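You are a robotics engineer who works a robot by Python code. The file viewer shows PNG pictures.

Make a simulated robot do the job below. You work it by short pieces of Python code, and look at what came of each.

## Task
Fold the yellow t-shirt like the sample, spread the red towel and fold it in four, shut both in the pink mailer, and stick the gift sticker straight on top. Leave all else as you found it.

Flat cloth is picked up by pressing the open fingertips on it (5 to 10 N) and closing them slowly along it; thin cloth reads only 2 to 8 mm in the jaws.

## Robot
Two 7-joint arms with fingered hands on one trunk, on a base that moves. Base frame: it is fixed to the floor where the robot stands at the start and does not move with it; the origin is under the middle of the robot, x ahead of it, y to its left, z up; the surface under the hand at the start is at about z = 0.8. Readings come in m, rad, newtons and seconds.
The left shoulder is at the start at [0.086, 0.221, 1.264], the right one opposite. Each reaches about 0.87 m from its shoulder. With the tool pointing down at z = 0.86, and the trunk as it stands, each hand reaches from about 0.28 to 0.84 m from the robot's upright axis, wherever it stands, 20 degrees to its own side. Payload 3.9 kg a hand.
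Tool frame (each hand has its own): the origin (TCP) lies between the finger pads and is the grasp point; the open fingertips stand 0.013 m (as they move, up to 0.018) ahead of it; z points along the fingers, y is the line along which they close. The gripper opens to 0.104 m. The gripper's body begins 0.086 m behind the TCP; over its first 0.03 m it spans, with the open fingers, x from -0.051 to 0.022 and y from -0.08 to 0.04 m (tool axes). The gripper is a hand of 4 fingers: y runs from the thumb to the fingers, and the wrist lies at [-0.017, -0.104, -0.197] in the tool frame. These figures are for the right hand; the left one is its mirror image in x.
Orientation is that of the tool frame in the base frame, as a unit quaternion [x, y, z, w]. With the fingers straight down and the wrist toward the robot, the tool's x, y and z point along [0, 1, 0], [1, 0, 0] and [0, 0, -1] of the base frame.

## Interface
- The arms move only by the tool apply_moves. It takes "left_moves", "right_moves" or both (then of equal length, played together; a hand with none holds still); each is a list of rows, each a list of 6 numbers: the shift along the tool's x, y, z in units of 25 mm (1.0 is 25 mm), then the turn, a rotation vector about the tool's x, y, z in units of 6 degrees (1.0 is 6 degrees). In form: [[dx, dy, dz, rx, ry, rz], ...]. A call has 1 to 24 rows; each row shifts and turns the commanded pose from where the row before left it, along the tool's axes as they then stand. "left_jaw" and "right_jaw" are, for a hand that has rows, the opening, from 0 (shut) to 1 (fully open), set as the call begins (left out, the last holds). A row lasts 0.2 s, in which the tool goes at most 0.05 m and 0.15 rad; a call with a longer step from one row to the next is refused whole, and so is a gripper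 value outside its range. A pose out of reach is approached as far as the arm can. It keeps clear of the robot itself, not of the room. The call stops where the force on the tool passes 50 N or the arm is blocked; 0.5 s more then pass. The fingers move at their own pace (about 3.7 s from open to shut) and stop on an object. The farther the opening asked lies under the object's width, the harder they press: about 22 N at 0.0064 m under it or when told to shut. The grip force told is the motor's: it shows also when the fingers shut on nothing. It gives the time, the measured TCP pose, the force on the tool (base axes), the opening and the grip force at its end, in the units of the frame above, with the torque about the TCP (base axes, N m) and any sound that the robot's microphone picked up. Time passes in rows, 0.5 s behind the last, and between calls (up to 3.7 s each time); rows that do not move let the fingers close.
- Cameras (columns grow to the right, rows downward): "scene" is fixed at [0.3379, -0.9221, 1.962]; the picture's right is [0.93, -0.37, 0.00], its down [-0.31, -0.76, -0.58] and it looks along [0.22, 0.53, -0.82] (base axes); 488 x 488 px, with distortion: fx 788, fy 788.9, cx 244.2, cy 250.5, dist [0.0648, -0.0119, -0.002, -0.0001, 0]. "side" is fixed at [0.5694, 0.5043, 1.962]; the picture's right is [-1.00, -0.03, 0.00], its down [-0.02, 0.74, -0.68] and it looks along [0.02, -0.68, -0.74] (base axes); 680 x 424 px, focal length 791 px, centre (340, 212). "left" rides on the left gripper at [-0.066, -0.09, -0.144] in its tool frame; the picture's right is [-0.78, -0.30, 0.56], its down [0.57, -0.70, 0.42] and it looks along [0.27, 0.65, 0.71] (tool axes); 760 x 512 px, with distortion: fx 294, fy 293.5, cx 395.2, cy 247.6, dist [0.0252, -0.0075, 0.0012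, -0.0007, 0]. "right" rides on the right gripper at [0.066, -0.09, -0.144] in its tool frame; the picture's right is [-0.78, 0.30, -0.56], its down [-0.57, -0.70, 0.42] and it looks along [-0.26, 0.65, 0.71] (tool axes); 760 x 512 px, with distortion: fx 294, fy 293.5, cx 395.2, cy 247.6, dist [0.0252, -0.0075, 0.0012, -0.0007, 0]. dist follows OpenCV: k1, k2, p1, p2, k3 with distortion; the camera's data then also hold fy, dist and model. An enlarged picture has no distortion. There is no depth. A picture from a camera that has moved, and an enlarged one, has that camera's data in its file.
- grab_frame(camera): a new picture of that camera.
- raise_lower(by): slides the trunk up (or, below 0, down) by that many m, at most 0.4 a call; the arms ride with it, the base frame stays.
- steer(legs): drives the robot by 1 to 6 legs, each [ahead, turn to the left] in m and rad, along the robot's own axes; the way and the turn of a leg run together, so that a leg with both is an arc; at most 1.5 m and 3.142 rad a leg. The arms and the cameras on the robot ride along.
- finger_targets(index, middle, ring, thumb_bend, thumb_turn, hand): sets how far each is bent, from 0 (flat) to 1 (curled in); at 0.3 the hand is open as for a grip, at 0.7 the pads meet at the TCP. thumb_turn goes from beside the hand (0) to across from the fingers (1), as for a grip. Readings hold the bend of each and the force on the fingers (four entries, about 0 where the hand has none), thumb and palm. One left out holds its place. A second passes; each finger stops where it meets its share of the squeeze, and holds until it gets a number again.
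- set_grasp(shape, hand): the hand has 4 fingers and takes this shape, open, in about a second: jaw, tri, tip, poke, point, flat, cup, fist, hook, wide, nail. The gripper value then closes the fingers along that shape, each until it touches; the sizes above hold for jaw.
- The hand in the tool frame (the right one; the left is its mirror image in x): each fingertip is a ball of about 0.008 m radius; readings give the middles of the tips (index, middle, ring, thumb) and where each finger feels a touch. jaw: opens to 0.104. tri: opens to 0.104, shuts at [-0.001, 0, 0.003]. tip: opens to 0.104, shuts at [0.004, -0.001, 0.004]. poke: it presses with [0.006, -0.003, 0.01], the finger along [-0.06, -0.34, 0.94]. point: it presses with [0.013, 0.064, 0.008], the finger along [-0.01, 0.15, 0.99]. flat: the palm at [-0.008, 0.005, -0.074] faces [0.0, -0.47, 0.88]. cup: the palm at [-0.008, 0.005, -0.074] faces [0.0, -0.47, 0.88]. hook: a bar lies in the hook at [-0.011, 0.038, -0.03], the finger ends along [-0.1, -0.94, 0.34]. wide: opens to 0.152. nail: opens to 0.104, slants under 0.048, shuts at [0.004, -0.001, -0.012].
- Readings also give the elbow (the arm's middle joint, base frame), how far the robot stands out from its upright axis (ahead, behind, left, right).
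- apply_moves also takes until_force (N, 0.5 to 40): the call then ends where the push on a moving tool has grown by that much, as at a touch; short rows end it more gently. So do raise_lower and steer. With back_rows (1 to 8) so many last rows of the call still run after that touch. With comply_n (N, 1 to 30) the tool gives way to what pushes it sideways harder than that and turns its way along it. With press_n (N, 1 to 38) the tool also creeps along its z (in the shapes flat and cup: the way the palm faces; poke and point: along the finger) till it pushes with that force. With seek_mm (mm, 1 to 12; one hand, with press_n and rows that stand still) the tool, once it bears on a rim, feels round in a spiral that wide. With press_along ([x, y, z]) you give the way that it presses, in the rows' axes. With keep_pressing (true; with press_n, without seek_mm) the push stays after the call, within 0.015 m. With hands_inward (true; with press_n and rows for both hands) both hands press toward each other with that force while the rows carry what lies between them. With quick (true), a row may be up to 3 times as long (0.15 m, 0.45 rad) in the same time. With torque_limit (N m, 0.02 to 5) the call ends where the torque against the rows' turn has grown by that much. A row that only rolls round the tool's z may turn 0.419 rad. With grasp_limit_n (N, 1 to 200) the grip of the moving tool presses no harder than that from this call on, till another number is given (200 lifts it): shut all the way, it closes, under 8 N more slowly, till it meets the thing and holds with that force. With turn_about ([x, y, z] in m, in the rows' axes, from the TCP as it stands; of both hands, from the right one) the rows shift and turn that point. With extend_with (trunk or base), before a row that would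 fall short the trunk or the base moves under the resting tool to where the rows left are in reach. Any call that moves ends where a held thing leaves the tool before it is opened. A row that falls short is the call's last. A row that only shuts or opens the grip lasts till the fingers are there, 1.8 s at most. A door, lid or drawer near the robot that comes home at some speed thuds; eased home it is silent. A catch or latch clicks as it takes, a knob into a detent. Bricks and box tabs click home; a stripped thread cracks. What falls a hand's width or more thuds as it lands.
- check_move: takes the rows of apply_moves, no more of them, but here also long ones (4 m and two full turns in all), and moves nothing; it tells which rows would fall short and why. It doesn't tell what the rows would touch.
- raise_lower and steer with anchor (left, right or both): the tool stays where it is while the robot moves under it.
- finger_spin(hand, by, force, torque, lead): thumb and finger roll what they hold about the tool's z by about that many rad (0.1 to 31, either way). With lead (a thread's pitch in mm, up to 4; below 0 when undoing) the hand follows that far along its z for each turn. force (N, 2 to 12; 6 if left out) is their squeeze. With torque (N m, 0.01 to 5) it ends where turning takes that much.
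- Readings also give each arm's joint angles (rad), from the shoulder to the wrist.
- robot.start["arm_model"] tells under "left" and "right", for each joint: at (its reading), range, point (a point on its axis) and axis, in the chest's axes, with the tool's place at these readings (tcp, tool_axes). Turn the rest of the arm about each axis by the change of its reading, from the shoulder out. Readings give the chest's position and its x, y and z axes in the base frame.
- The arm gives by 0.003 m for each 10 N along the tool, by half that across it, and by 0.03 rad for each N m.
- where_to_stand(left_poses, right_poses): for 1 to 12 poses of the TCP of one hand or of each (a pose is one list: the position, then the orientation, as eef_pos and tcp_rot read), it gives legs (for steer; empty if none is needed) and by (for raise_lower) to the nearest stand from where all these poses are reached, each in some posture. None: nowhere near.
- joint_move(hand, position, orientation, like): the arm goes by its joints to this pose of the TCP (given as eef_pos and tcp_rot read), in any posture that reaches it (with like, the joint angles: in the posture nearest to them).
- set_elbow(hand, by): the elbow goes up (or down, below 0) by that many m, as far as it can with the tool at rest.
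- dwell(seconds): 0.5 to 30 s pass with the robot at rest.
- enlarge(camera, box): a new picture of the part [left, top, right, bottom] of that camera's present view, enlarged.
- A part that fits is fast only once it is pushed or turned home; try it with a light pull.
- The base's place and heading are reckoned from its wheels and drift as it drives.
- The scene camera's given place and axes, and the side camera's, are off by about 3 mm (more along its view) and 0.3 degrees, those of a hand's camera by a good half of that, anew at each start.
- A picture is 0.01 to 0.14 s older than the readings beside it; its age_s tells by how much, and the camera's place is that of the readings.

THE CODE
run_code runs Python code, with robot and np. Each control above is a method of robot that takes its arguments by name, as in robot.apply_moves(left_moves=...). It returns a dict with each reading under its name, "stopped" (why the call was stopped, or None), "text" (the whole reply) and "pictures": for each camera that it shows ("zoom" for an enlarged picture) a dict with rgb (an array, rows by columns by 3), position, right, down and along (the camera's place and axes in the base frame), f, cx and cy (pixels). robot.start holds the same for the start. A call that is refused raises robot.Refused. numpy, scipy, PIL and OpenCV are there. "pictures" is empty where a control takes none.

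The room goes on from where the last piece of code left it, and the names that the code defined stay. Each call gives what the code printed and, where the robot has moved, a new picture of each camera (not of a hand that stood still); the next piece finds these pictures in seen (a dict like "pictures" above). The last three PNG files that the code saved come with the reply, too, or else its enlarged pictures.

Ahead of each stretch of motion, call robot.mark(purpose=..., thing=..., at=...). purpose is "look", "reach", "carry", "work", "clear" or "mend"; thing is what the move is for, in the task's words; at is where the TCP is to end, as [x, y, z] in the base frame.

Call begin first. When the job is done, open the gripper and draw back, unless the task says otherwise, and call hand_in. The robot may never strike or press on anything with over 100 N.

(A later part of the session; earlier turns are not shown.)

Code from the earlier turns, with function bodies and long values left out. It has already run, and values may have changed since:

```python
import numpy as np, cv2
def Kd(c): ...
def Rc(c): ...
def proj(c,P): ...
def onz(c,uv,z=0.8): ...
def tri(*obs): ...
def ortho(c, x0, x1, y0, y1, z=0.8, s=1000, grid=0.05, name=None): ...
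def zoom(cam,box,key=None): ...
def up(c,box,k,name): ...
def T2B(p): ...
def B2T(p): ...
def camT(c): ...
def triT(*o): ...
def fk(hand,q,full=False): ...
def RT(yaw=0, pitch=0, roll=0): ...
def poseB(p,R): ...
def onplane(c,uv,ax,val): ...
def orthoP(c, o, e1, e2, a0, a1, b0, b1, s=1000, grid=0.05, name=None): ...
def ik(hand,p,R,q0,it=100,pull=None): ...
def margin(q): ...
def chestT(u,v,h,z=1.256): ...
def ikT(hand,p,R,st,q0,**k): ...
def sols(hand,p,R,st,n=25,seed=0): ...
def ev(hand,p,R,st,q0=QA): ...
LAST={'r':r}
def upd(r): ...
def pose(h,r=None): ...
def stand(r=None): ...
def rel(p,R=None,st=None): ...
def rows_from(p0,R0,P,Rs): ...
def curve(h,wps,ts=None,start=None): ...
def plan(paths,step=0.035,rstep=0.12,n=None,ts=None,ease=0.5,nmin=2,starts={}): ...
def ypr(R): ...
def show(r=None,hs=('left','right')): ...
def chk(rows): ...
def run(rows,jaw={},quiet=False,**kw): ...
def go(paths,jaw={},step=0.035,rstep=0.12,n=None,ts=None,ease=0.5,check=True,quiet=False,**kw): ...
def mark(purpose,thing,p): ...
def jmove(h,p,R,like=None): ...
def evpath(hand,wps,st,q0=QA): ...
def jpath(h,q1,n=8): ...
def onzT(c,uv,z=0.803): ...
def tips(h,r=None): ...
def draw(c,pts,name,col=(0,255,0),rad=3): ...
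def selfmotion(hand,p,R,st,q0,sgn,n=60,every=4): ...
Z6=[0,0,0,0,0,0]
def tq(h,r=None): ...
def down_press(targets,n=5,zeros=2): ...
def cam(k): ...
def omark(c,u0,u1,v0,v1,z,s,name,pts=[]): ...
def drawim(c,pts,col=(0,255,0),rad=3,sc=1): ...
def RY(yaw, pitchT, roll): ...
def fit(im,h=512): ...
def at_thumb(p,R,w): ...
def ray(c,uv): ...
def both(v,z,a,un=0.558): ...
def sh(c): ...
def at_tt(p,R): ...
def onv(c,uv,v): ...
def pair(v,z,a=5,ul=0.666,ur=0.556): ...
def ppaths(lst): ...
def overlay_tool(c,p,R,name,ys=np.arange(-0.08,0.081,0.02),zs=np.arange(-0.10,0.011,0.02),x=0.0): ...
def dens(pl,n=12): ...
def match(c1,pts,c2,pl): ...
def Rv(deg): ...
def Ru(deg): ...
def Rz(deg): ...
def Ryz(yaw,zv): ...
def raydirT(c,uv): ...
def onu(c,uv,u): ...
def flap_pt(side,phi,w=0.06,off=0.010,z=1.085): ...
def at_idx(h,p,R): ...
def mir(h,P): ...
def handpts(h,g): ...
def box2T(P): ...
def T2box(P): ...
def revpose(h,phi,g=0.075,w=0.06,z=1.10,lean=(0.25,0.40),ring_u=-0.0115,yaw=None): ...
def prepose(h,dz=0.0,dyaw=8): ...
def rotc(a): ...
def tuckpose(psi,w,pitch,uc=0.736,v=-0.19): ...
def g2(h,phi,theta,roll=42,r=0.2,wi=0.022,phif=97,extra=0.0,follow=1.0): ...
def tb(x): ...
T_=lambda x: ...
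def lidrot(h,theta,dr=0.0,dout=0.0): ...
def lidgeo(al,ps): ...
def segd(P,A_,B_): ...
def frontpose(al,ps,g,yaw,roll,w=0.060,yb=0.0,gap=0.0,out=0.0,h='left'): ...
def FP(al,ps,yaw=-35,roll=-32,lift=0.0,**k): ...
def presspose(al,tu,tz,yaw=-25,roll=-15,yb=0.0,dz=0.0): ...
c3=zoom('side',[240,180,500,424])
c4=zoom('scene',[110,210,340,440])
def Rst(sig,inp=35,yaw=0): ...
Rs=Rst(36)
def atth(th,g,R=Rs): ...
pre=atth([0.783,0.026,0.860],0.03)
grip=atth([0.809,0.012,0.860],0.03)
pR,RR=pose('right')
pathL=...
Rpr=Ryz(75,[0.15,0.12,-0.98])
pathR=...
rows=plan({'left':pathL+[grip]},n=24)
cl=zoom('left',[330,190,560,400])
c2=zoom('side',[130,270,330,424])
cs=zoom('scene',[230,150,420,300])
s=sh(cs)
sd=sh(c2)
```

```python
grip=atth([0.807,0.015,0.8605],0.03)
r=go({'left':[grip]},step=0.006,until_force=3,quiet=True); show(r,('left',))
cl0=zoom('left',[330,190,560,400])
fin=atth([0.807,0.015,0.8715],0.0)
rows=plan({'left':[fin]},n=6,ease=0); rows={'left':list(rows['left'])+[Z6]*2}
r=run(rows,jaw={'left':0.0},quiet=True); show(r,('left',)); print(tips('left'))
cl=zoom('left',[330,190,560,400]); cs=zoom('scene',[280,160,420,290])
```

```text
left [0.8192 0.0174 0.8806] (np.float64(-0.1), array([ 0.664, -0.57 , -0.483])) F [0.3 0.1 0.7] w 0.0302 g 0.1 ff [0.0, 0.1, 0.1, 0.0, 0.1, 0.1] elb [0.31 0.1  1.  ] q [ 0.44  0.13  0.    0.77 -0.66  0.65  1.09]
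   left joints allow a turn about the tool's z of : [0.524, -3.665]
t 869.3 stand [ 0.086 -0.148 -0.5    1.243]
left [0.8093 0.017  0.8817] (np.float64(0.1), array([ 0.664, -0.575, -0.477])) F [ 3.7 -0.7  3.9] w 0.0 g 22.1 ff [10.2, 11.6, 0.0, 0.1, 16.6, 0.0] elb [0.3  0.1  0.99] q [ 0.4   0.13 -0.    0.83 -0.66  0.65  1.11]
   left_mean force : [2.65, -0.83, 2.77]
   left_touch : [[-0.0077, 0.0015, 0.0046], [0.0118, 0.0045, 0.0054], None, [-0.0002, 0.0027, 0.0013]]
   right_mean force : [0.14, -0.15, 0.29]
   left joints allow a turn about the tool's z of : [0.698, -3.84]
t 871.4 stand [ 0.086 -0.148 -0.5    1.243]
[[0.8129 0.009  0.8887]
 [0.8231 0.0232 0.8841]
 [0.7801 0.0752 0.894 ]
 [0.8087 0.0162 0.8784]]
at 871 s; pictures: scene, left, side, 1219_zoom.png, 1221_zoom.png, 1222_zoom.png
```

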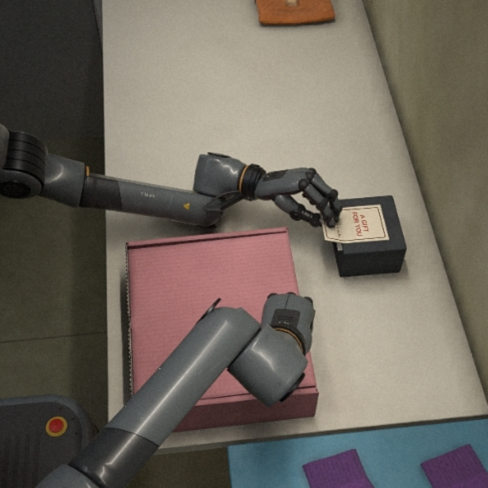

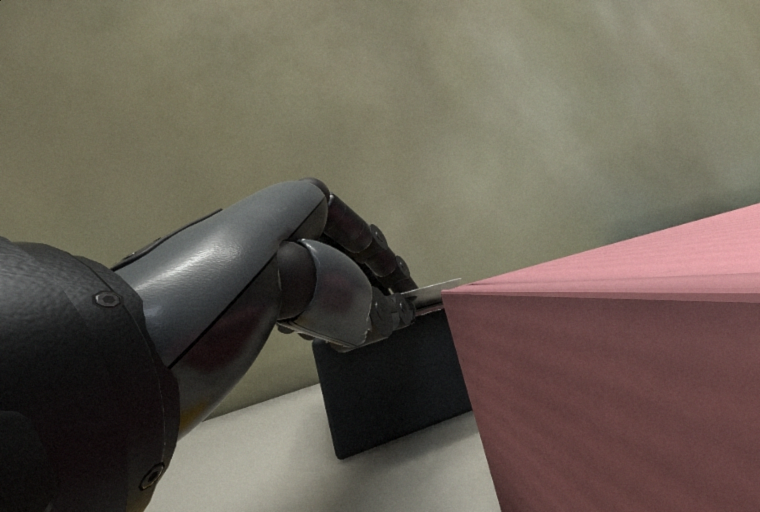

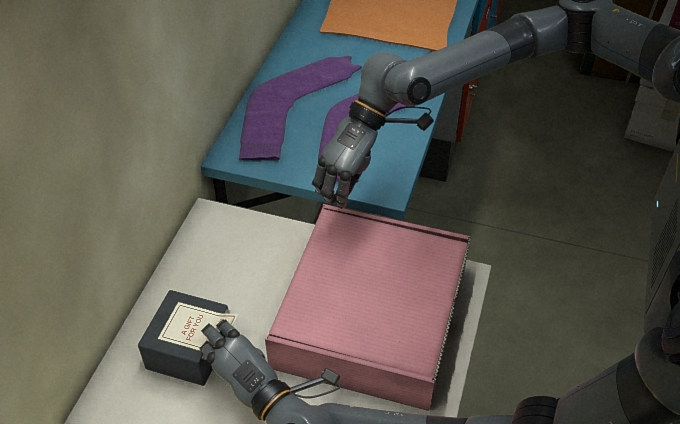

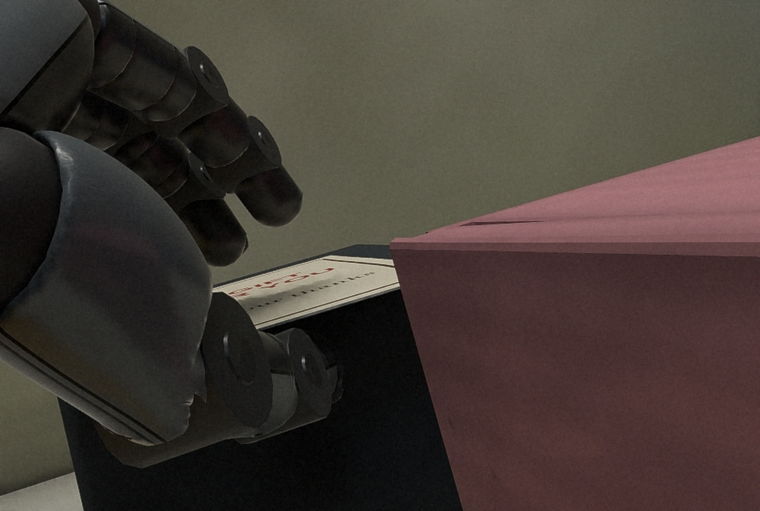

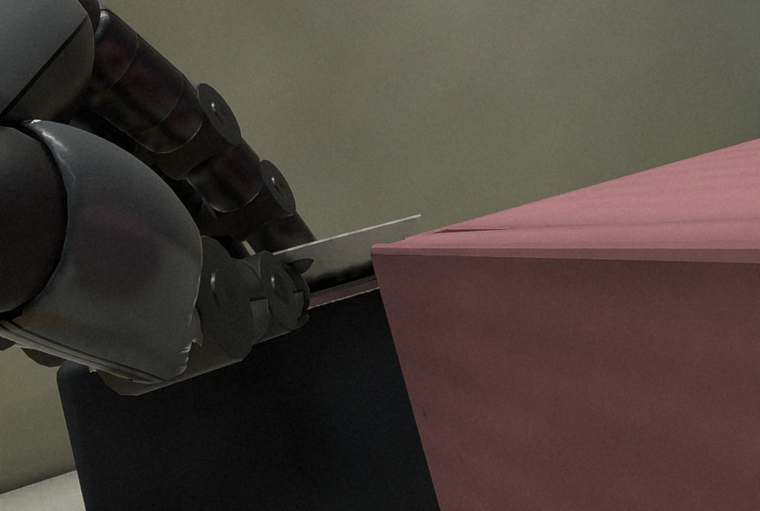

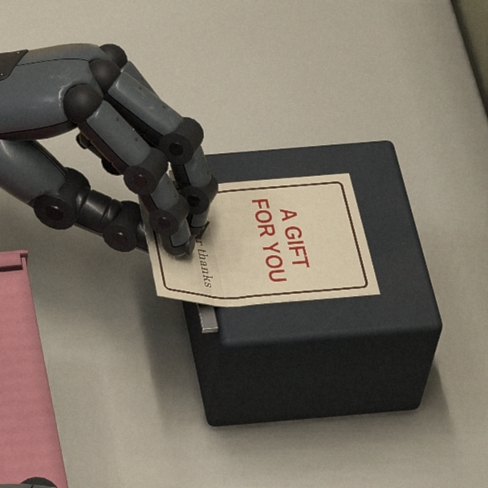

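```python
pL,RL=pose('left')
dv=np.array([np.cos(np.radians(68)),0,np.sin(np.radians(68))])
mark('work','gift sticker',(pL+0.03*dv).tolist())
r=go({'left':[(pL+0.03*dv,RL)]},step=0.003,until_force=8)
cl=zoom('left',[330,190,600,420]); cs=zoom('scene',[280,150,420,290])
```

```text
left [0.8194 0.0178 0.9078] (np.float64(0.2), array([ 0.663, -0.575, -0.48 ])) F [0.3 0.1 0.6] w 0.0 g 22.1 ff [11.8, 8.6, 0.0, 0.0, 20.3, 0.1] elb [0.3  0.11 0.99] q [ 0.4   0.16 -0.03  0.89 -0.69  0.59  1.18]
right [ 0.6952 -0.2502  0.966 ] (np.float64(75.0), array([ 0.151,  0.122, -0.981])) F [ 0.2 -0.2  0.4] w 0.0 g 3.3 ff [0.0, 0.1, 0.1, 0.0, 0.0, 0.1] elb [ 0.36 -0.57  1.19] q [ 0.95  1.05 -1.    1.75  1.7  -0.77 -0.65]
   left_touch : [[-0.0076, 0.003, 0.0037], [0.0109, 0.0025, 0.0031], None, [-0.0003, 0.002, 0.0023]]
   left joints allow a turn about the tool's z of : [0.873, -3.84]
t 874.3 stand [ 0.086 -0.148 -0.5    1.243]
at 874 s; pictures: scene, left, side, 1226_zoom.png, 1227_zoom.png
```

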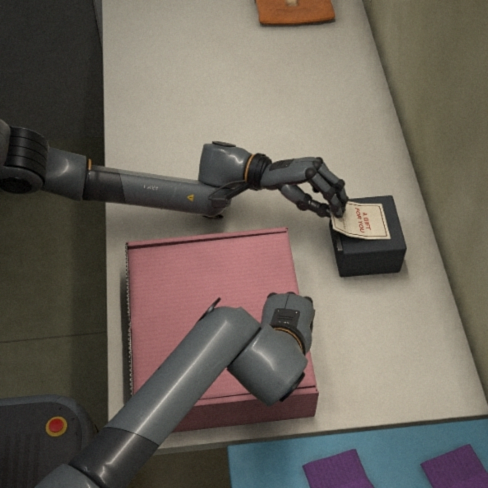

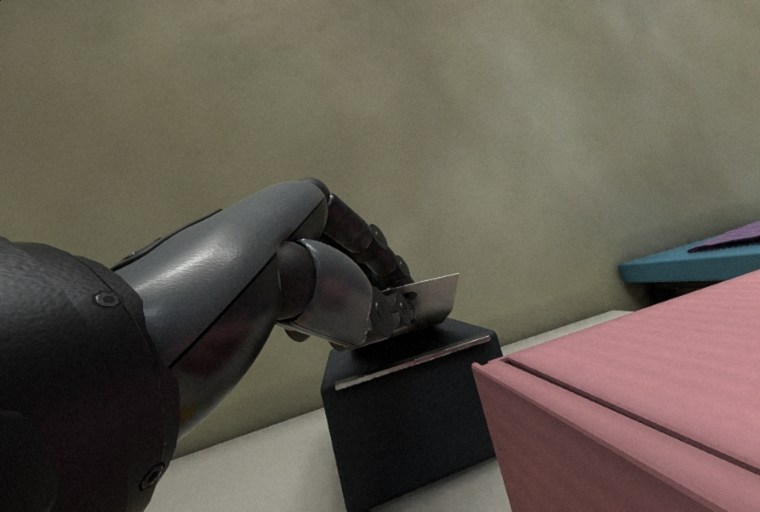

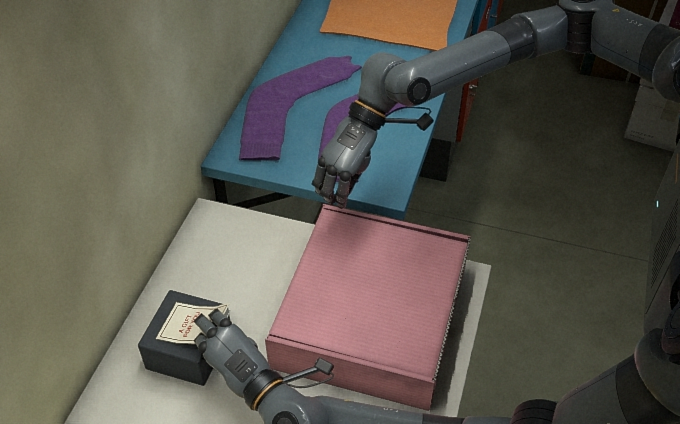

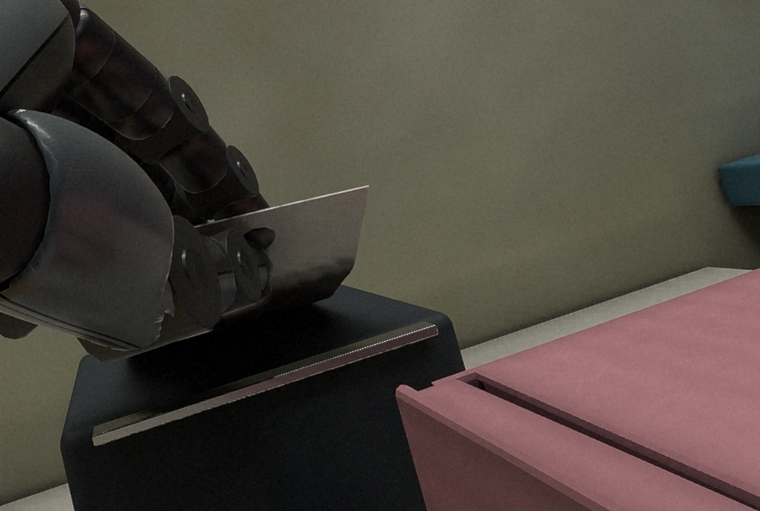

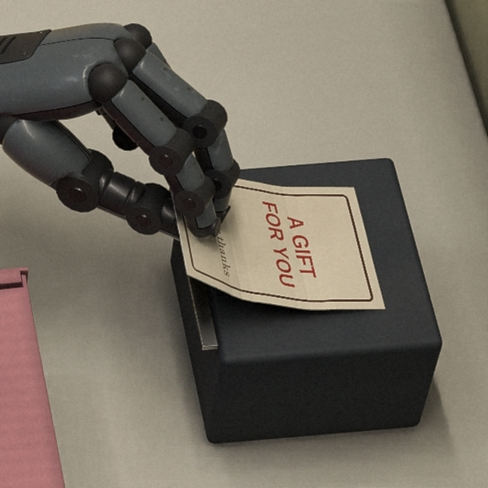

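```python
pL,RL=pose('left')
mark('carry','gift sticker',[0.82,0.012,0.995])
r=go({'left':[(np.array([0.831,0.017,0.945]),RL),(np.array([0.83,0.015,0.975]),RL),(np.array([0.82,0.012,0.995]),RL)]},step=0.006,until_force=6)
cr=zoom('right',[330,90,530,260]); cs=zoom('scene',[270,100,420,280]); c2=zoom('side',[120,250,300,400])
```

```text
left [0.82   0.0115 0.9951] (np.float64(0.1), array([ 0.663, -0.574, -0.481])) F [0.4 0.2 0.7] w 0.0 g 22.4 ff [12.0, 8.5, 0.0, 0.0, 20.1, 0.0] elb [0.29 0.14 0.99] q [ 0.36  0.29 -0.13  1.18 -0.81  0.4   1.49]
right [ 0.6953 -0.25    0.9659] (np.float64(75.0), array([ 0.151,  0.122, -0.981])) F [0.2 0.1 0.4] w 0.0 g 2.6 ff [0.1, 0.0, 0.0, 0.1, 0.0, 0.1] elb [ 0.36 -0.57  1.19] q [ 0.95  1.05 -1.    1.75  1.7  -0.77 -0.65]
   left_touch : [[-0.0083, 0.0027, 0.0034], [0.0112, 0.0023, 0.0022], None, [0.0005, 0.0021, 0.0014]]
   left joints allow a turn about the tool's z of : [4.887, -3.84]
t 878.8 stand [ 0.086 -0.148 -0.5    1.242]
at 879 s; pictures: scene, left, side, 1231_zoom.png, 1232_zoom.png, 1233_zoom.png
```

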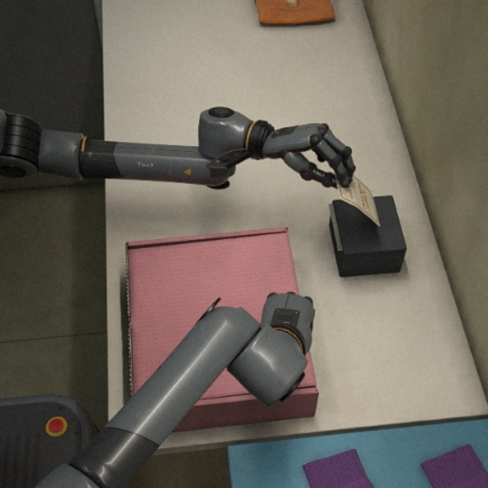

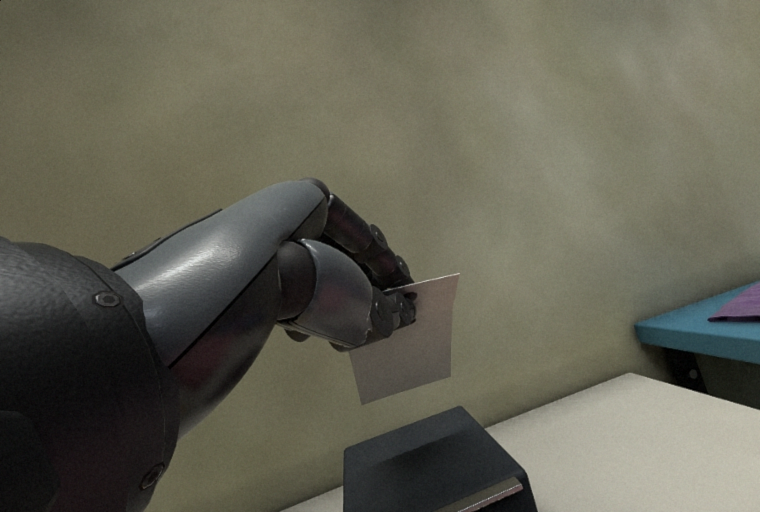

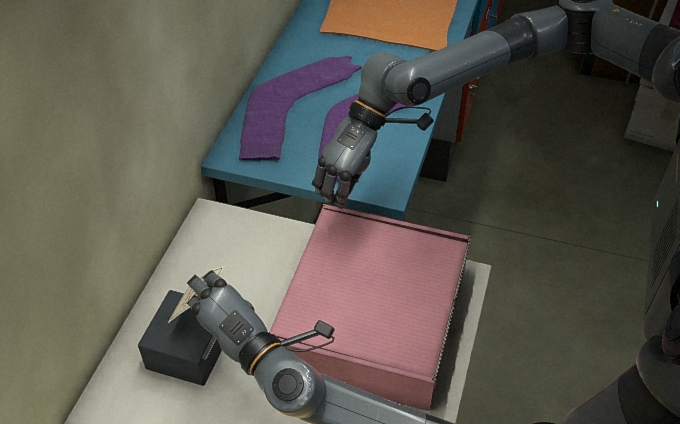

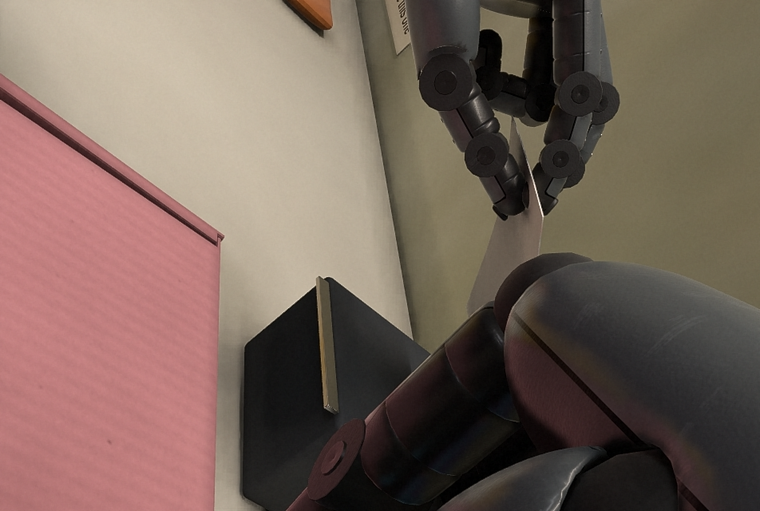

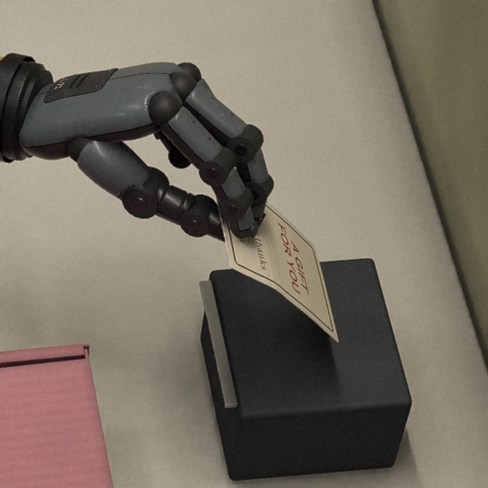

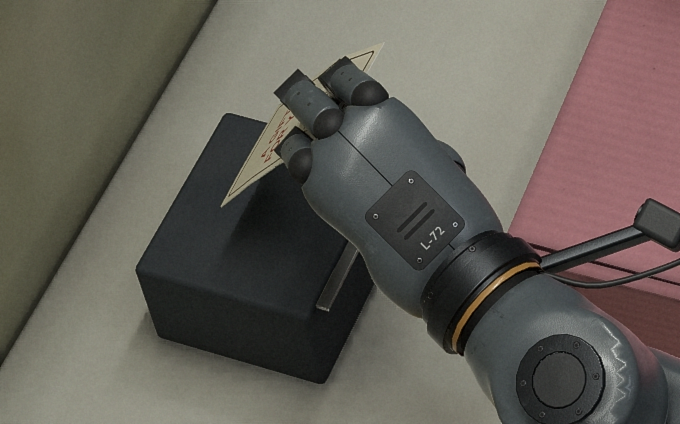

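```python
import inspect
print(pose('left')); print(pose('right')); print(tips('left')); print(tips('right'))
```

```text
(array([0.82  , 0.0115, 0.9951]), array([[ 0.4641,  0.5879,  0.6626],
       [ 0.8188,  0.0007, -0.5741],
       [-0.338 ,  0.8089, -0.481 ]]))
(array([ 0.6953, -0.25  ,  0.9659]), array([[-0.9549,  0.2555,  0.1512],
       [ 0.2744,  0.9539,  0.1215],
       [-0.1131,  0.1575, -0.981 ]]))
[[0.823  0.004  1.0024]
 [0.8321 0.0181 0.9952]
 [0.789  0.0725 1.0126]
 [0.8188 0.0109 0.9913]]
[[ 0.6907 -0.2434  0.962 ]
 [ 0.7072 -0.2499  0.9647]
 [ 0.7248 -0.2549  0.9687]
 [ 0.694  -0.2562  0.9616]]
at 879 s; pictures: none, as the robot has not moved
```

```python
from PIL import Image
cs=zoom('scene',[220,70,350,200]); Image.fromarray(cs['rgb']).save('/tmp/a.png')
c2=zoom('side',[160,130,330,300]); Image.fromarray(c2['rgb']).save('/tmp/b.png')
cl=cam('left'); Image.fromarray(cl['rgb']).save('/tmp/c.png')
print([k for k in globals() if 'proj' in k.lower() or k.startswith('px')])
print(cs['rgb'].shape,c2['rgb'].shape)
```

```text
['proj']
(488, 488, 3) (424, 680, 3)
at 879 s; pictures: a.png, b.png, c.png
```

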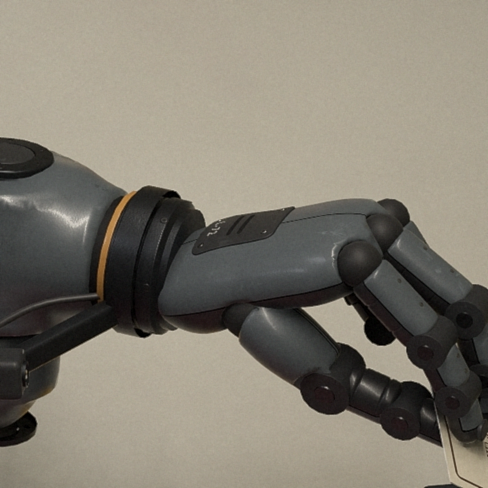

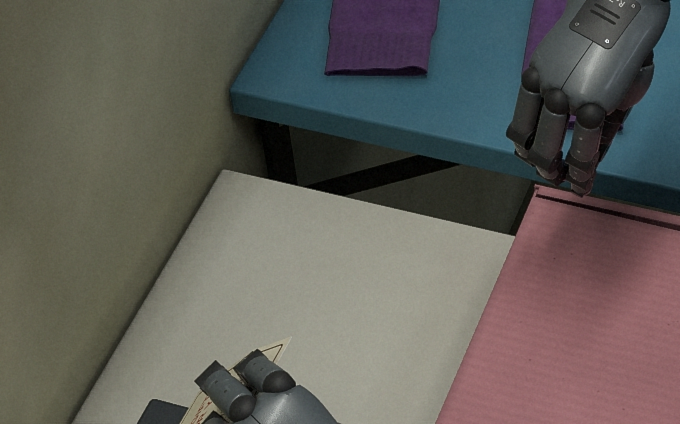

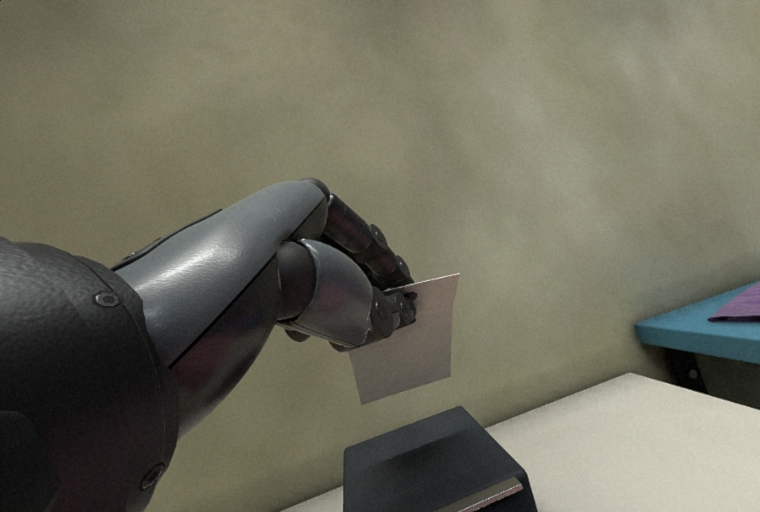

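```python
cs=zoom('scene',[300,150,400,250]); Image.fromarray(cs['rgb']).resize((976,976),Image.LANCZOS).save('/tmp/a.png')
c2=zoom('side',[130,250,290,350]); Image.fromarray(c2['rgb']).resize((1360,848),Image.LANCZOS).save('/tmp/b.png')
cl=zoom('left',[280,240,540,415]); Image.fromarray(cl['rgb']).save('/tmp/c.png')
```

```text
at 879 s; pictures: a.png, b.png, c.png
```

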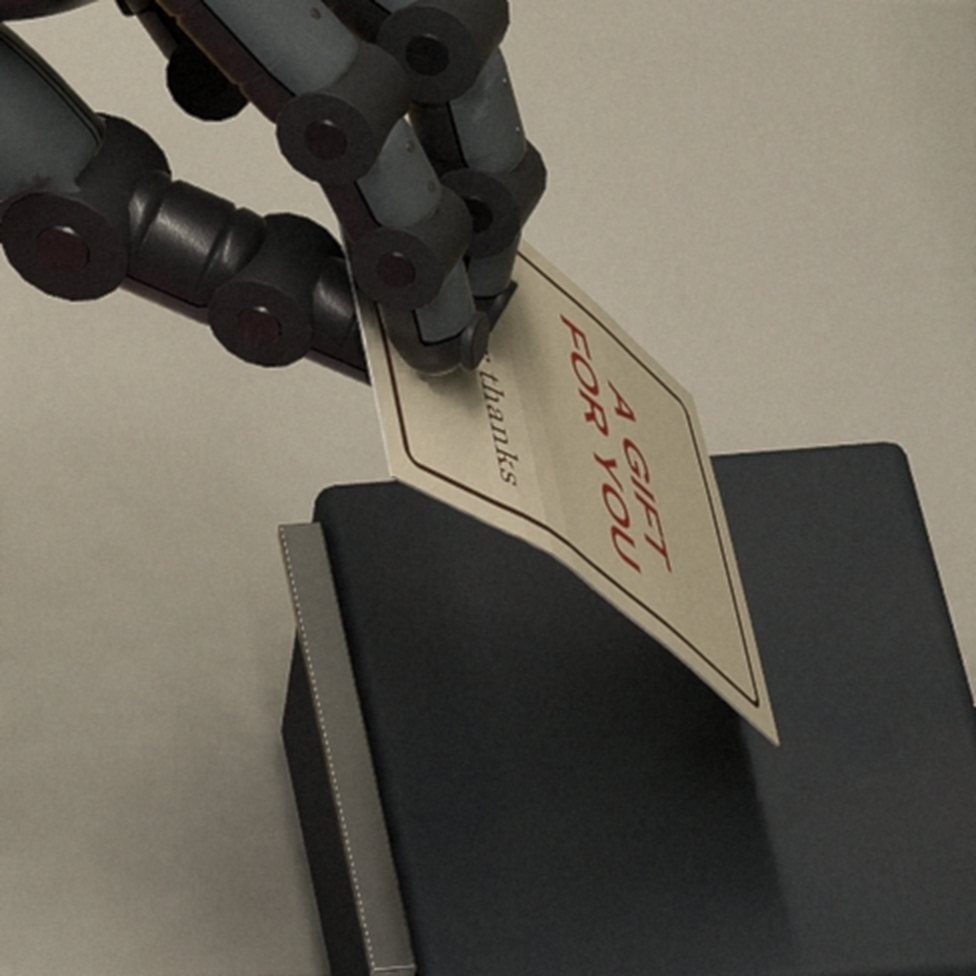

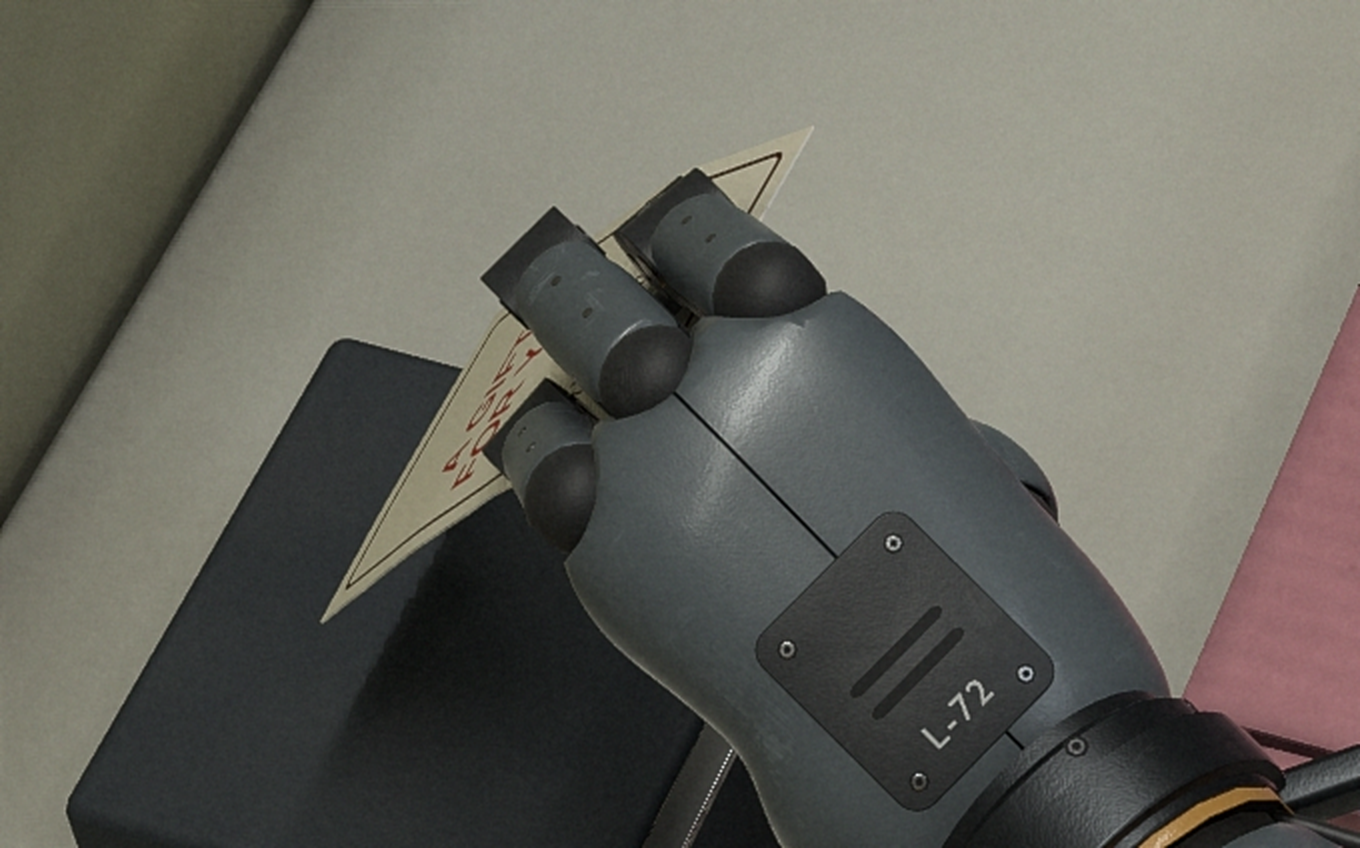

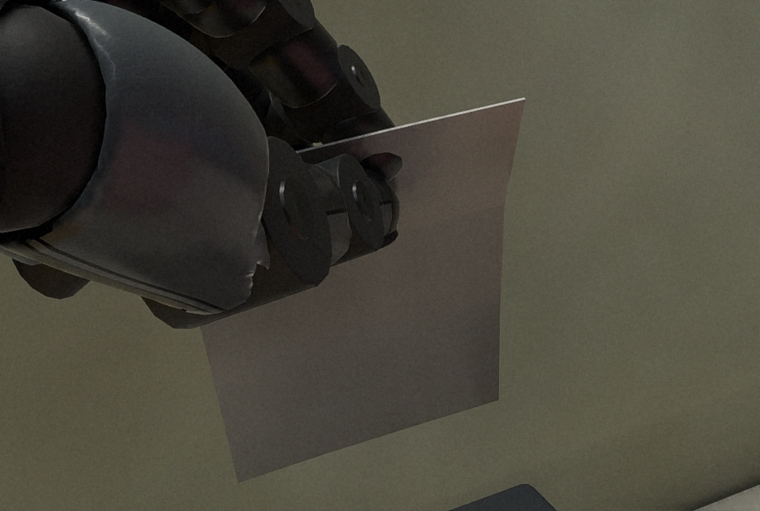

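```python
S=sh(cs); S2=sh(c2)
h=lambda x,y:((x-0.5)/2,(y-0.5)/2)
NR=triT((S,h(393,477)),(S2,h(813,127)),(cl,(524,99))); print('NR',NR)
FR=triT((S,h(779,745)),(cl,(498,400))); print('FR',FR)
FL=triT((S,h(692,394)),(S2,h(321,623)),(cl,(238,481))); print('FL',FL)
print('FL2',triT((S,h(692,394)),(cl,(238,481))))
print('FL3',triT((S,h(692,394)),(S2,h(321,623))))
print('NR2',triT((S,h(393,477)),(cl,(524,99))))
print('NR3',triT((S,h(393,477)),(S2,h(813,127))))
KR=triT((S,h(555,555)),(cl,(506,200))); print('KR',KR)
FL2=triT((S,h(692,394)),(cl,(238,481)))[0]
d=FL2-FR[0]; print('far edge',d,np.linalg.norm(d),np.degrees(np.arctan2(-d[0],d[1])),np.degrees(np.arctan2(d[2],d[1])))
d=FR[0]-KR[0]; print('main',d,np.linalg.norm(d),np.degrees(np.arctan2(-d[2],d[0])))
d=KR[0]-NR[0]; print('tab',d,np.linalg.norm(d),np.degrees(np.arctan2(-d[2],d[0])))
del h
```

```text
NR (array([ 0.8139, -0.033 ,  1.0037]), [0.0039, 0.0021, 0.0044])
FR (array([ 0.8891, -0.03  ,  0.9177]), [0.0039, 0.0039])
FL (array([0.8889, 0.0447, 0.9211]), [0.0038, 0.0021, 0.004])
FL2 (array([0.8886, 0.0458, 0.9198]), [0.0037, 0.0037])
FL3 (array([0.8891, 0.042 , 0.9197]), [0.0019, 0.0019])
NR2 (array([ 0.8135, -0.0315,  1.0023]), [0.0039, 0.0039])
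NR3 (array([ 0.8133, -0.0359,  1.0028]), [0.0017, 0.0017])
KR (array([ 0.8426, -0.0319,  0.9786]), [0.0039, 0.0039])
far edge [-0.0005  0.0759  0.002 ] 0.07587957139636504 0.39380864204614274 1.5362040533810177
main [ 0.0465  0.0019 -0.0609] 0.07664771488922165 52.6470626081799
tab [ 0.0287  0.0011 -0.025 ] 0.03809300187817242 41.05762814611756
at 879 s; pictures: none, as the robot has not moved
```

```python
def Rl(sig): return Rz(0.3)@Ru(-1.0)@Rst(sig)
def clear_report(p,R,g=0.0):
    out=[]
    for k,(q,r_) in handpts('left',g).items():
        w=np.array(p)+R@np.array(q)
        over=(w[0]>0.471-r_) and (w[1]<0.004+r_)
        out.append((round(w[2]-r_-(0.888 if over else 0.80),3),k,np.round(w,3).tolist()))
    return sorted(out)[:5]
for sig,z in [(30,0.915),(30,0.922),(26,0.92),(34,0.918)]:
    print(sig,z,clear_report((0.567,-0.145,z),Rl(sig)))
W=[((0.72,-0.06,1.005),Rl(34)),((0.62,-0.135,0.99),Rl(31)),((0.591,-0.145,0.972),Rl(30)),((0.574,-0.145,0.94),Rl(30)),((0.567,-0.145,0.917),Rl(30))]
rows=plan({'left':W},step=0.035); print(len(rows['left']), chk(rows))
rows=plan({'left':W+[((0.52,-0.11,0.935),Rl(32)),((0.47,-0.04,0.98),Rl(45))]},step=0.04); print(len(rows['left']), chk(rows))
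def mind(pl,Rl_,gl,pr,Rr,gr):
    best=(9,)
    for k,(q,r_) in handpts('left',gl).items():
        for k2,(q2,r2) in handpts('right',gr).items():
            d=np.linalg.norm(np.array(pl)+Rl_@np.array(q)-np.array(pr)-Rr@np.array(q2))-r_-r2
            if d<best[0]: best=(round(d,3),k,k2)
    return best
print(mind((0.567,-0.145,0.917),Rl(30),0,(0.648,-0.151,0.899),Rpr,0), mind((0.573,-0.145,0.928),Rl(30),0.026,(0.648,-0.151,0.899),Rpr,0))
r=LAST['r']; print(B2T(np.array(r['left_elbow'])), r['left_joint_angles'] if 'left_joint_angles' in r else [k for k in r if k.startswith('left')])
```

```text
30 0.915 [(np.float64(-0.012), 'tMCP', [0.505, -0.117, 0.89]), (np.float64(-0.011), 'then', [0.472, -0.087, 0.899]), (np.float64(0.007), 'tIP', [0.541, -0.133, 0.906]), (np.float64(0.011), 'thumb', [0.565, -0.147, 0.907]), (np.float64(0.016), 'r', [0.588, -0.117, 0.912])]
30 0.922 [(np.float64(-0.005), 'tMCP', [0.505, -0.117, 0.897]), (np.float64(-0.004), 'then', [0.472, -0.087, 0.906]), (np.float64(0.014), 'tIP', [0.541, -0.133, 0.913]), (np.float64(0.018), 'thumb', [0.565, -0.147, 0.914]), (np.float64(0.023), 'r', [0.588, -0.117, 0.919])]
26 0.92 [(np.float64(-0.012), 'then', [0.473, -0.087, 0.898]), (np.float64(-0.011), 'tMCP', [0.507, -0.117, 0.891]), (np.float64(0.01), 'tIP', [0.542, -0.133, 0.909]), (np.float64(0.016), 'thumb', [0.566, -0.147, 0.912]), (np.float64(0.021), 'p2', [0.494, -0.041, 0.909])]
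34 0.918 [(np.float64(-0.005), 'tMCP', [0.504, -0.117, 0.897]), (np.float64(-0.001), 'then', [0.471, -0.087, 0.909]), (np.float64(0.012), 'tIP', [0.541, -0.133, 0.911]), (np.float64(0.014), 'thumb', [0.565, -0.147, 0.91]), (np.float64(0.017), 'r', [0.587, -0.117, 0.913])]
14 every row is in reach
17 every row is in reach
(np.float64(0.04), 'r', 'iP') (np.float64(0.02), 'r', 'iP')
[0.293  0.1442 0.994 ] ['left_eef_pos', 'left_tcp_rot', 'left_wrist_force', 'left_wrist_torque', 'left_gripper_width', 'left_grip_force', 'left_shape', 'left_bend', 'left_finger forces', 'left_fingertips', 'left_touch', 'left_joint angles', 'left_elbow', "left joints allow a turn about the tool's z of"]
at 879 s; pictures: scene, side
```

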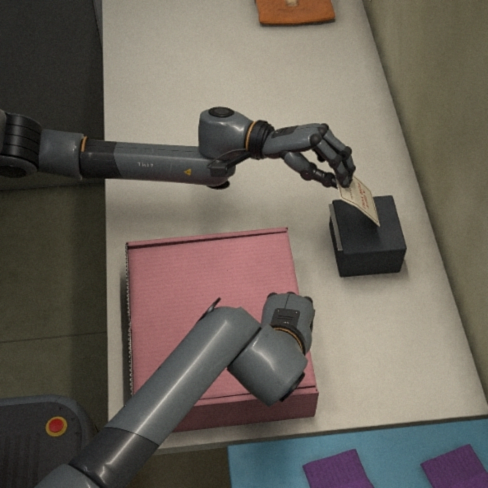

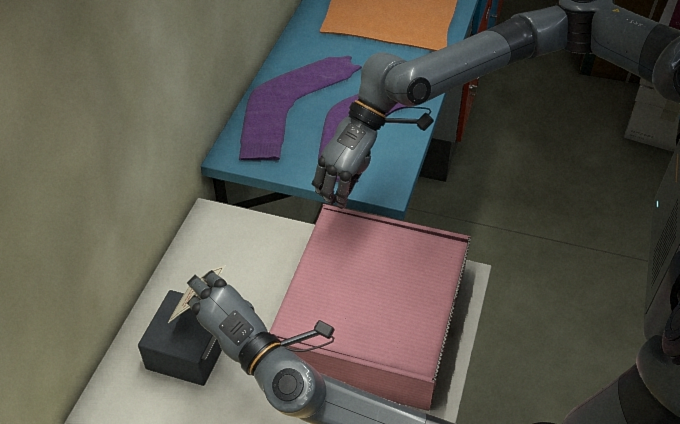

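```python
mark('carry','gift sticker',(0.594,-0.145,0.975))
r=go({'left':[((0.74,-0.045,1.003),Rl(35)),((0.645,-0.112,0.998),Rl(34)),((0.594,-0.145,0.975),Rl(33))]},step=0.028,ease=0.8)
cs=zoom('scene',[150,230,290,370]); Image.fromarray(cs['rgb']).resize((976,976),Image.LANCZOS).save('/tmp/a.png')
c2=zoom('side',[300,220,460,320]); Image.fromarray(c2['rgb']).resize((1360,848),Image.LANCZOS).save('/tmp/b.png')
cl=zoom('left',[280,240,540,415]); Image.fromarray(cl['rgb']).save('/tmp/c.png')
```

```text
left [ 0.5937 -0.1447  0.976 ] (np.float64(2.1), array([ 0.691, -0.579, -0.433])) F [ 0.4 -0.1  0.6] w 0.0 g 22.2 ff [11.6, 7.8, 0.0, 0.0, 19.4, 0.0] elb [0.07 0.04 0.97] q [-0.39 -0.08 -0.43  1.86 -0.97  0.28  1.12]
right [ 0.6952 -0.2499  0.9659] (np.float64(75.0), array([ 0.151,  0.12 , -0.981])) F [0.  0.2 0.3] w 0.0 g 2.6 ff [0.0, 0.1, 0.1, 0.1, 0.0, 0.1] elb [ 0.36 -0.57  1.19] q [ 0.95  1.05 -1.    1.75  1.7  -0.77 -0.65]
   left_touch : [[-0.0082, 0.0028, 0.0032], [0.0113, 0.0023, 0.0018], None, [0.0006, 0.0016, 0.002]]
   left joints allow a turn about the tool's z of : [5.76, 0.0]
t 882.5 stand [ 0.086 -0.148 -0.5    1.243]
at 882 s; pictures: scene, left, side, a.png, b.png, c.png
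```

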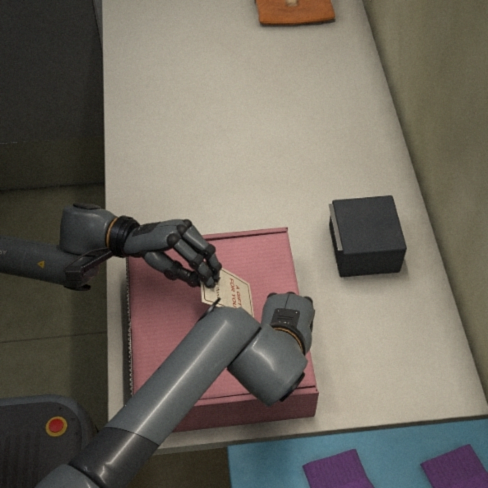

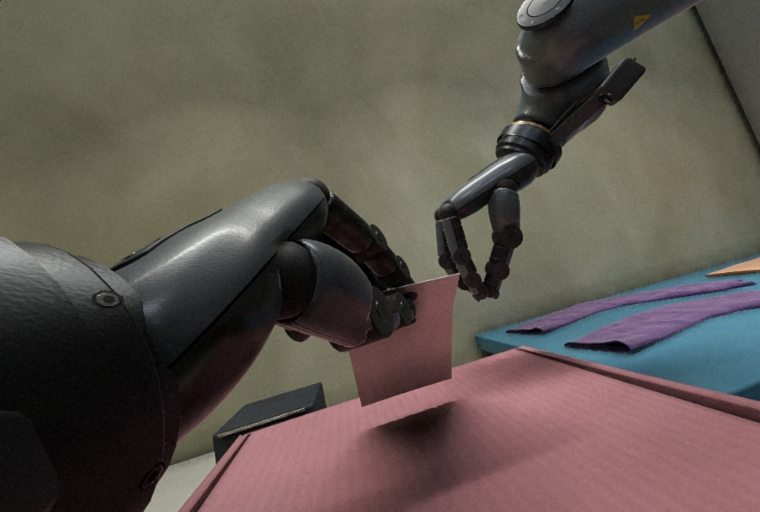

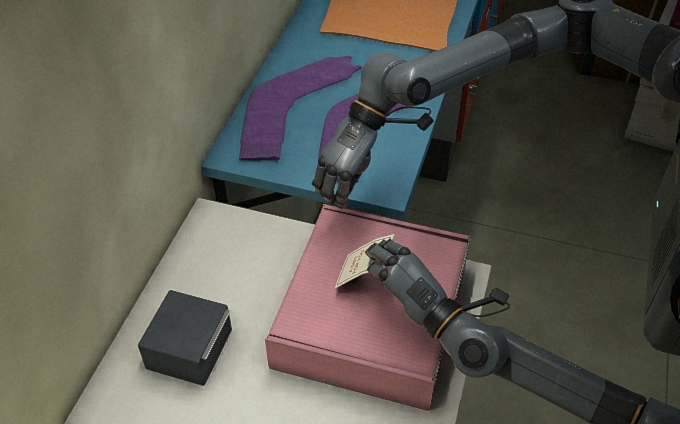

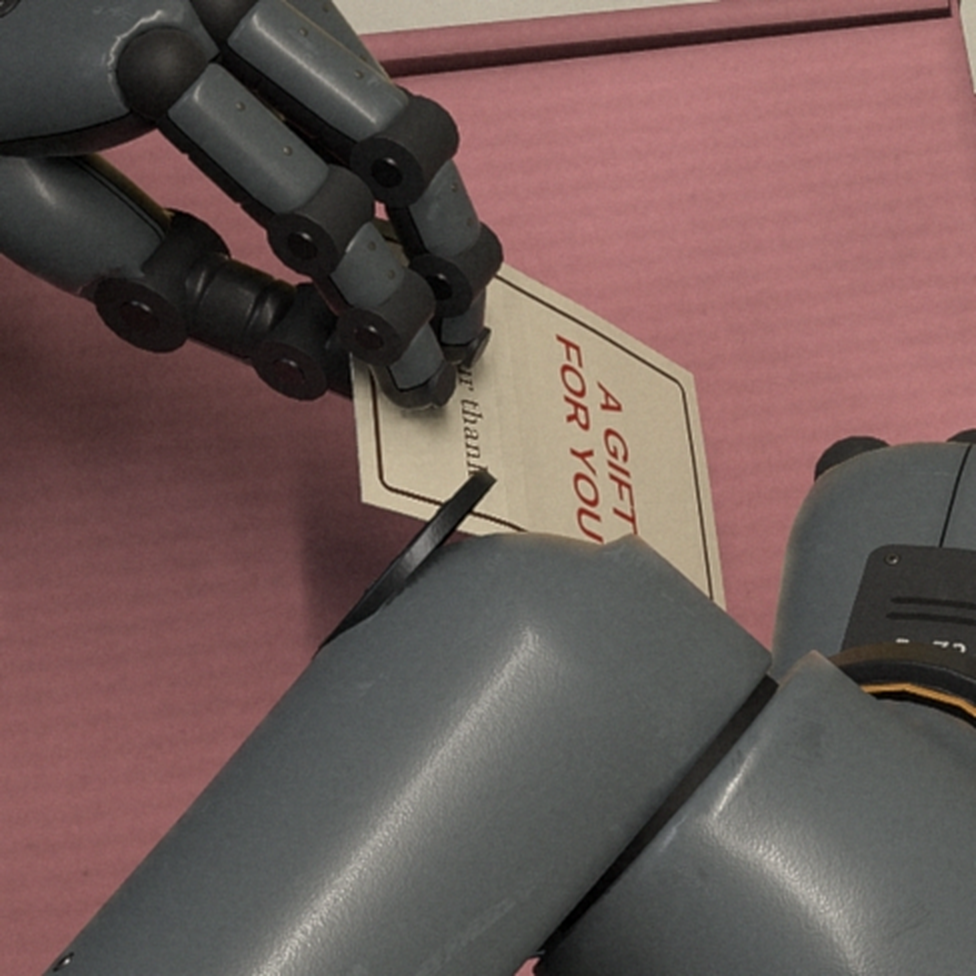

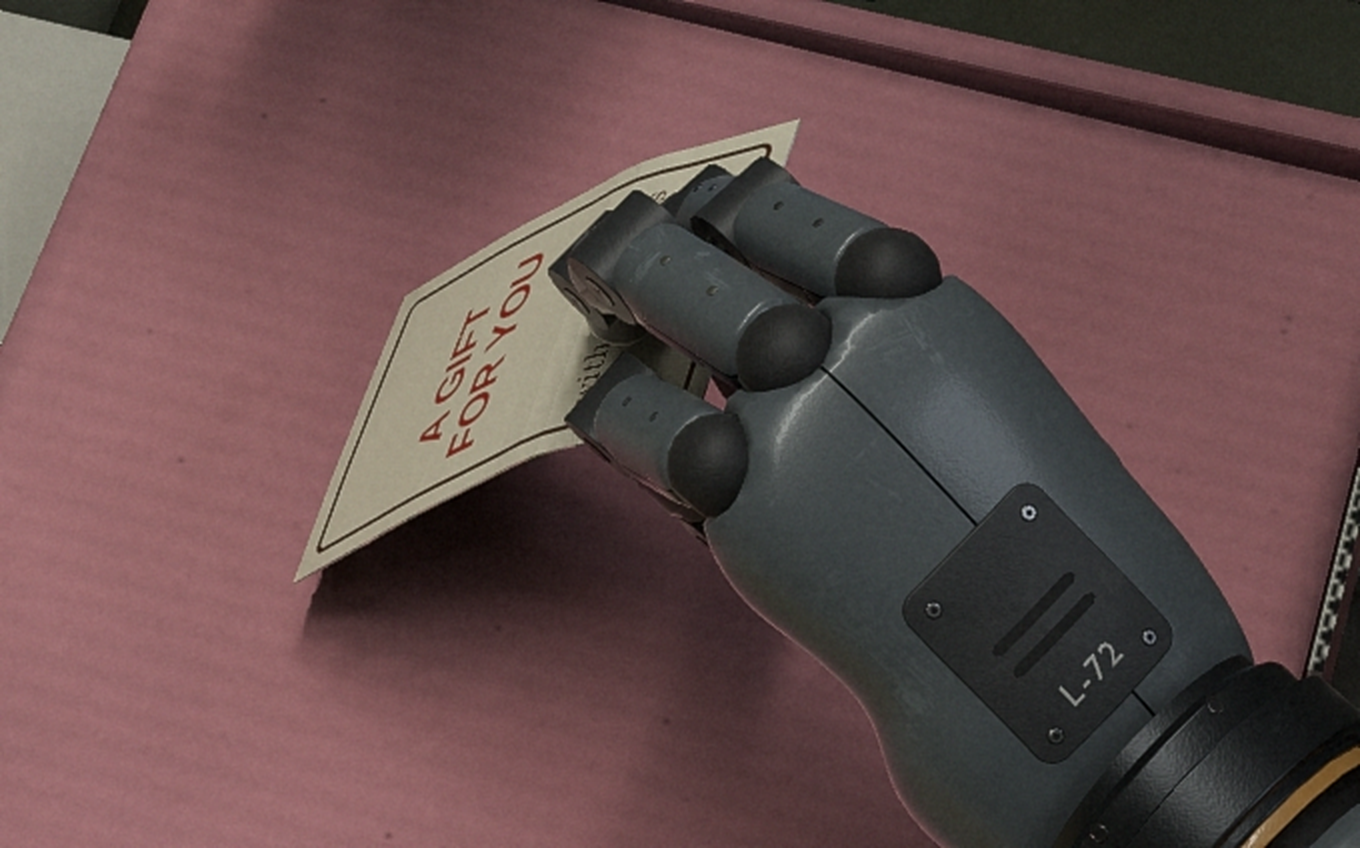

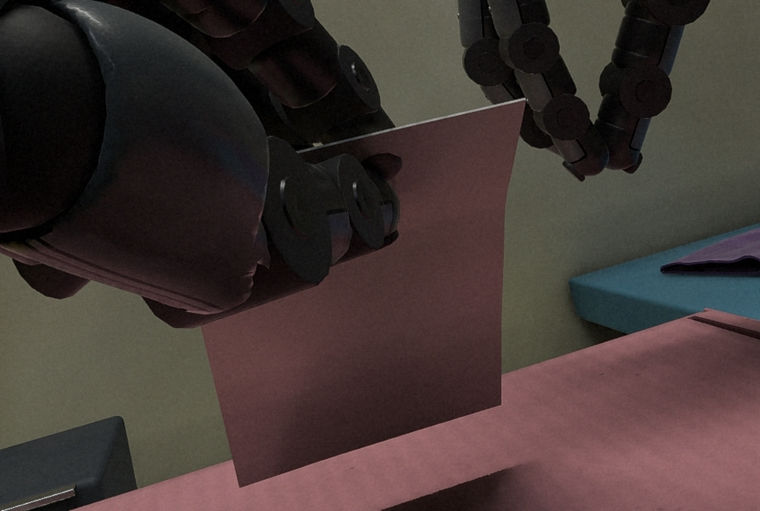

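```python
S=sh(cs); S2=sh(c2)
hp=lambda x,y:((x-0.5)/2,(y-0.5)/2)
NR=triT((S,hp(361,502)),(S2,hp(800,120)),(cl,(526,99))); print('NR',NR)
FR=triT((S2,hp(404,297)),(cl,(501,404))); print('FR',FR)
FL=triT((S,hp(694,375)),(S2,hp(293,582)),(cl,(239,487))); print('FL',FL)
FL2=triT((S2,hp(293,582)),(cl,(239,487))); print('FL2',FL2)
d=FL2[0]-FR[0]; print('far edge',d,np.linalg.norm(d),np.degrees(np.arctan2(-d[0],d[1])),np.degrees(np.arctan2(d[2],d[1])))
for z in (0.897,0.900): 
    a,b=onzT(S2,hp(404,297),z),onzT(S2,hp(293,582),z); d=b-a; print(z,a,b,np.degrees(np.arctan2(-d[0],d[1])))
c3=zoom('side',[250,190,490,340]); Image.fromarray(c3['rgb']).resize((1360,848),Image.LANCZOS).save('/tmp/a.png')
c4=zoom('side',[250,280,480,424]); Image.fromarray(c4['rgb']).resize((1360,848),Image.LANCZOS).save('/tmp/b.png')
```

```text
NR (array([ 0.5839, -0.1872,  0.986 ]), [0.0026, 0.0018, 0.0033])
FR (array([ 0.6627, -0.1849,  0.9072]), [0.0016, 0.0016])
FL (array([ 0.662 , -0.1115,  0.9052]), [0.0027, 0.0014, 0.0029])
FL2 (array([ 0.6622, -0.1098,  0.9068]), [0.0015, 0.0015])
far edge [-0.0005  0.0751 -0.0004] 0.07506461588965317 0.3732912077953743 -0.29603865938511925
Traceback (most recent call last):
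  File "code333", line 9, in <module>
    a,b=onzT(S2,hp(404,297),z),onzT(S2,hp(293,582),z); d=b-a; print(z,a,b,np.degrees(np.arctan2(-d[0],d[1])))
                                                                                                      ~^^^
IndexError: index 1 is out of bounds for axis 0 with size 1
at 882 s; pictures: none, as the robot has not moved
```

```python
c3=zoom('side',[255,190,485,334]); Image.fromarray(c3['rgb']).resize((1360,848),Image.LANCZOS).save('/tmp/a.png')
c4=zoom('side',[250,280,480,424]); Image.fromarray(c4['rgb']).resize((1360,848),Image.LANCZOS).save('/tmp/b.png')
```

```text
at 882 s; pictures: a.png, b.png
```

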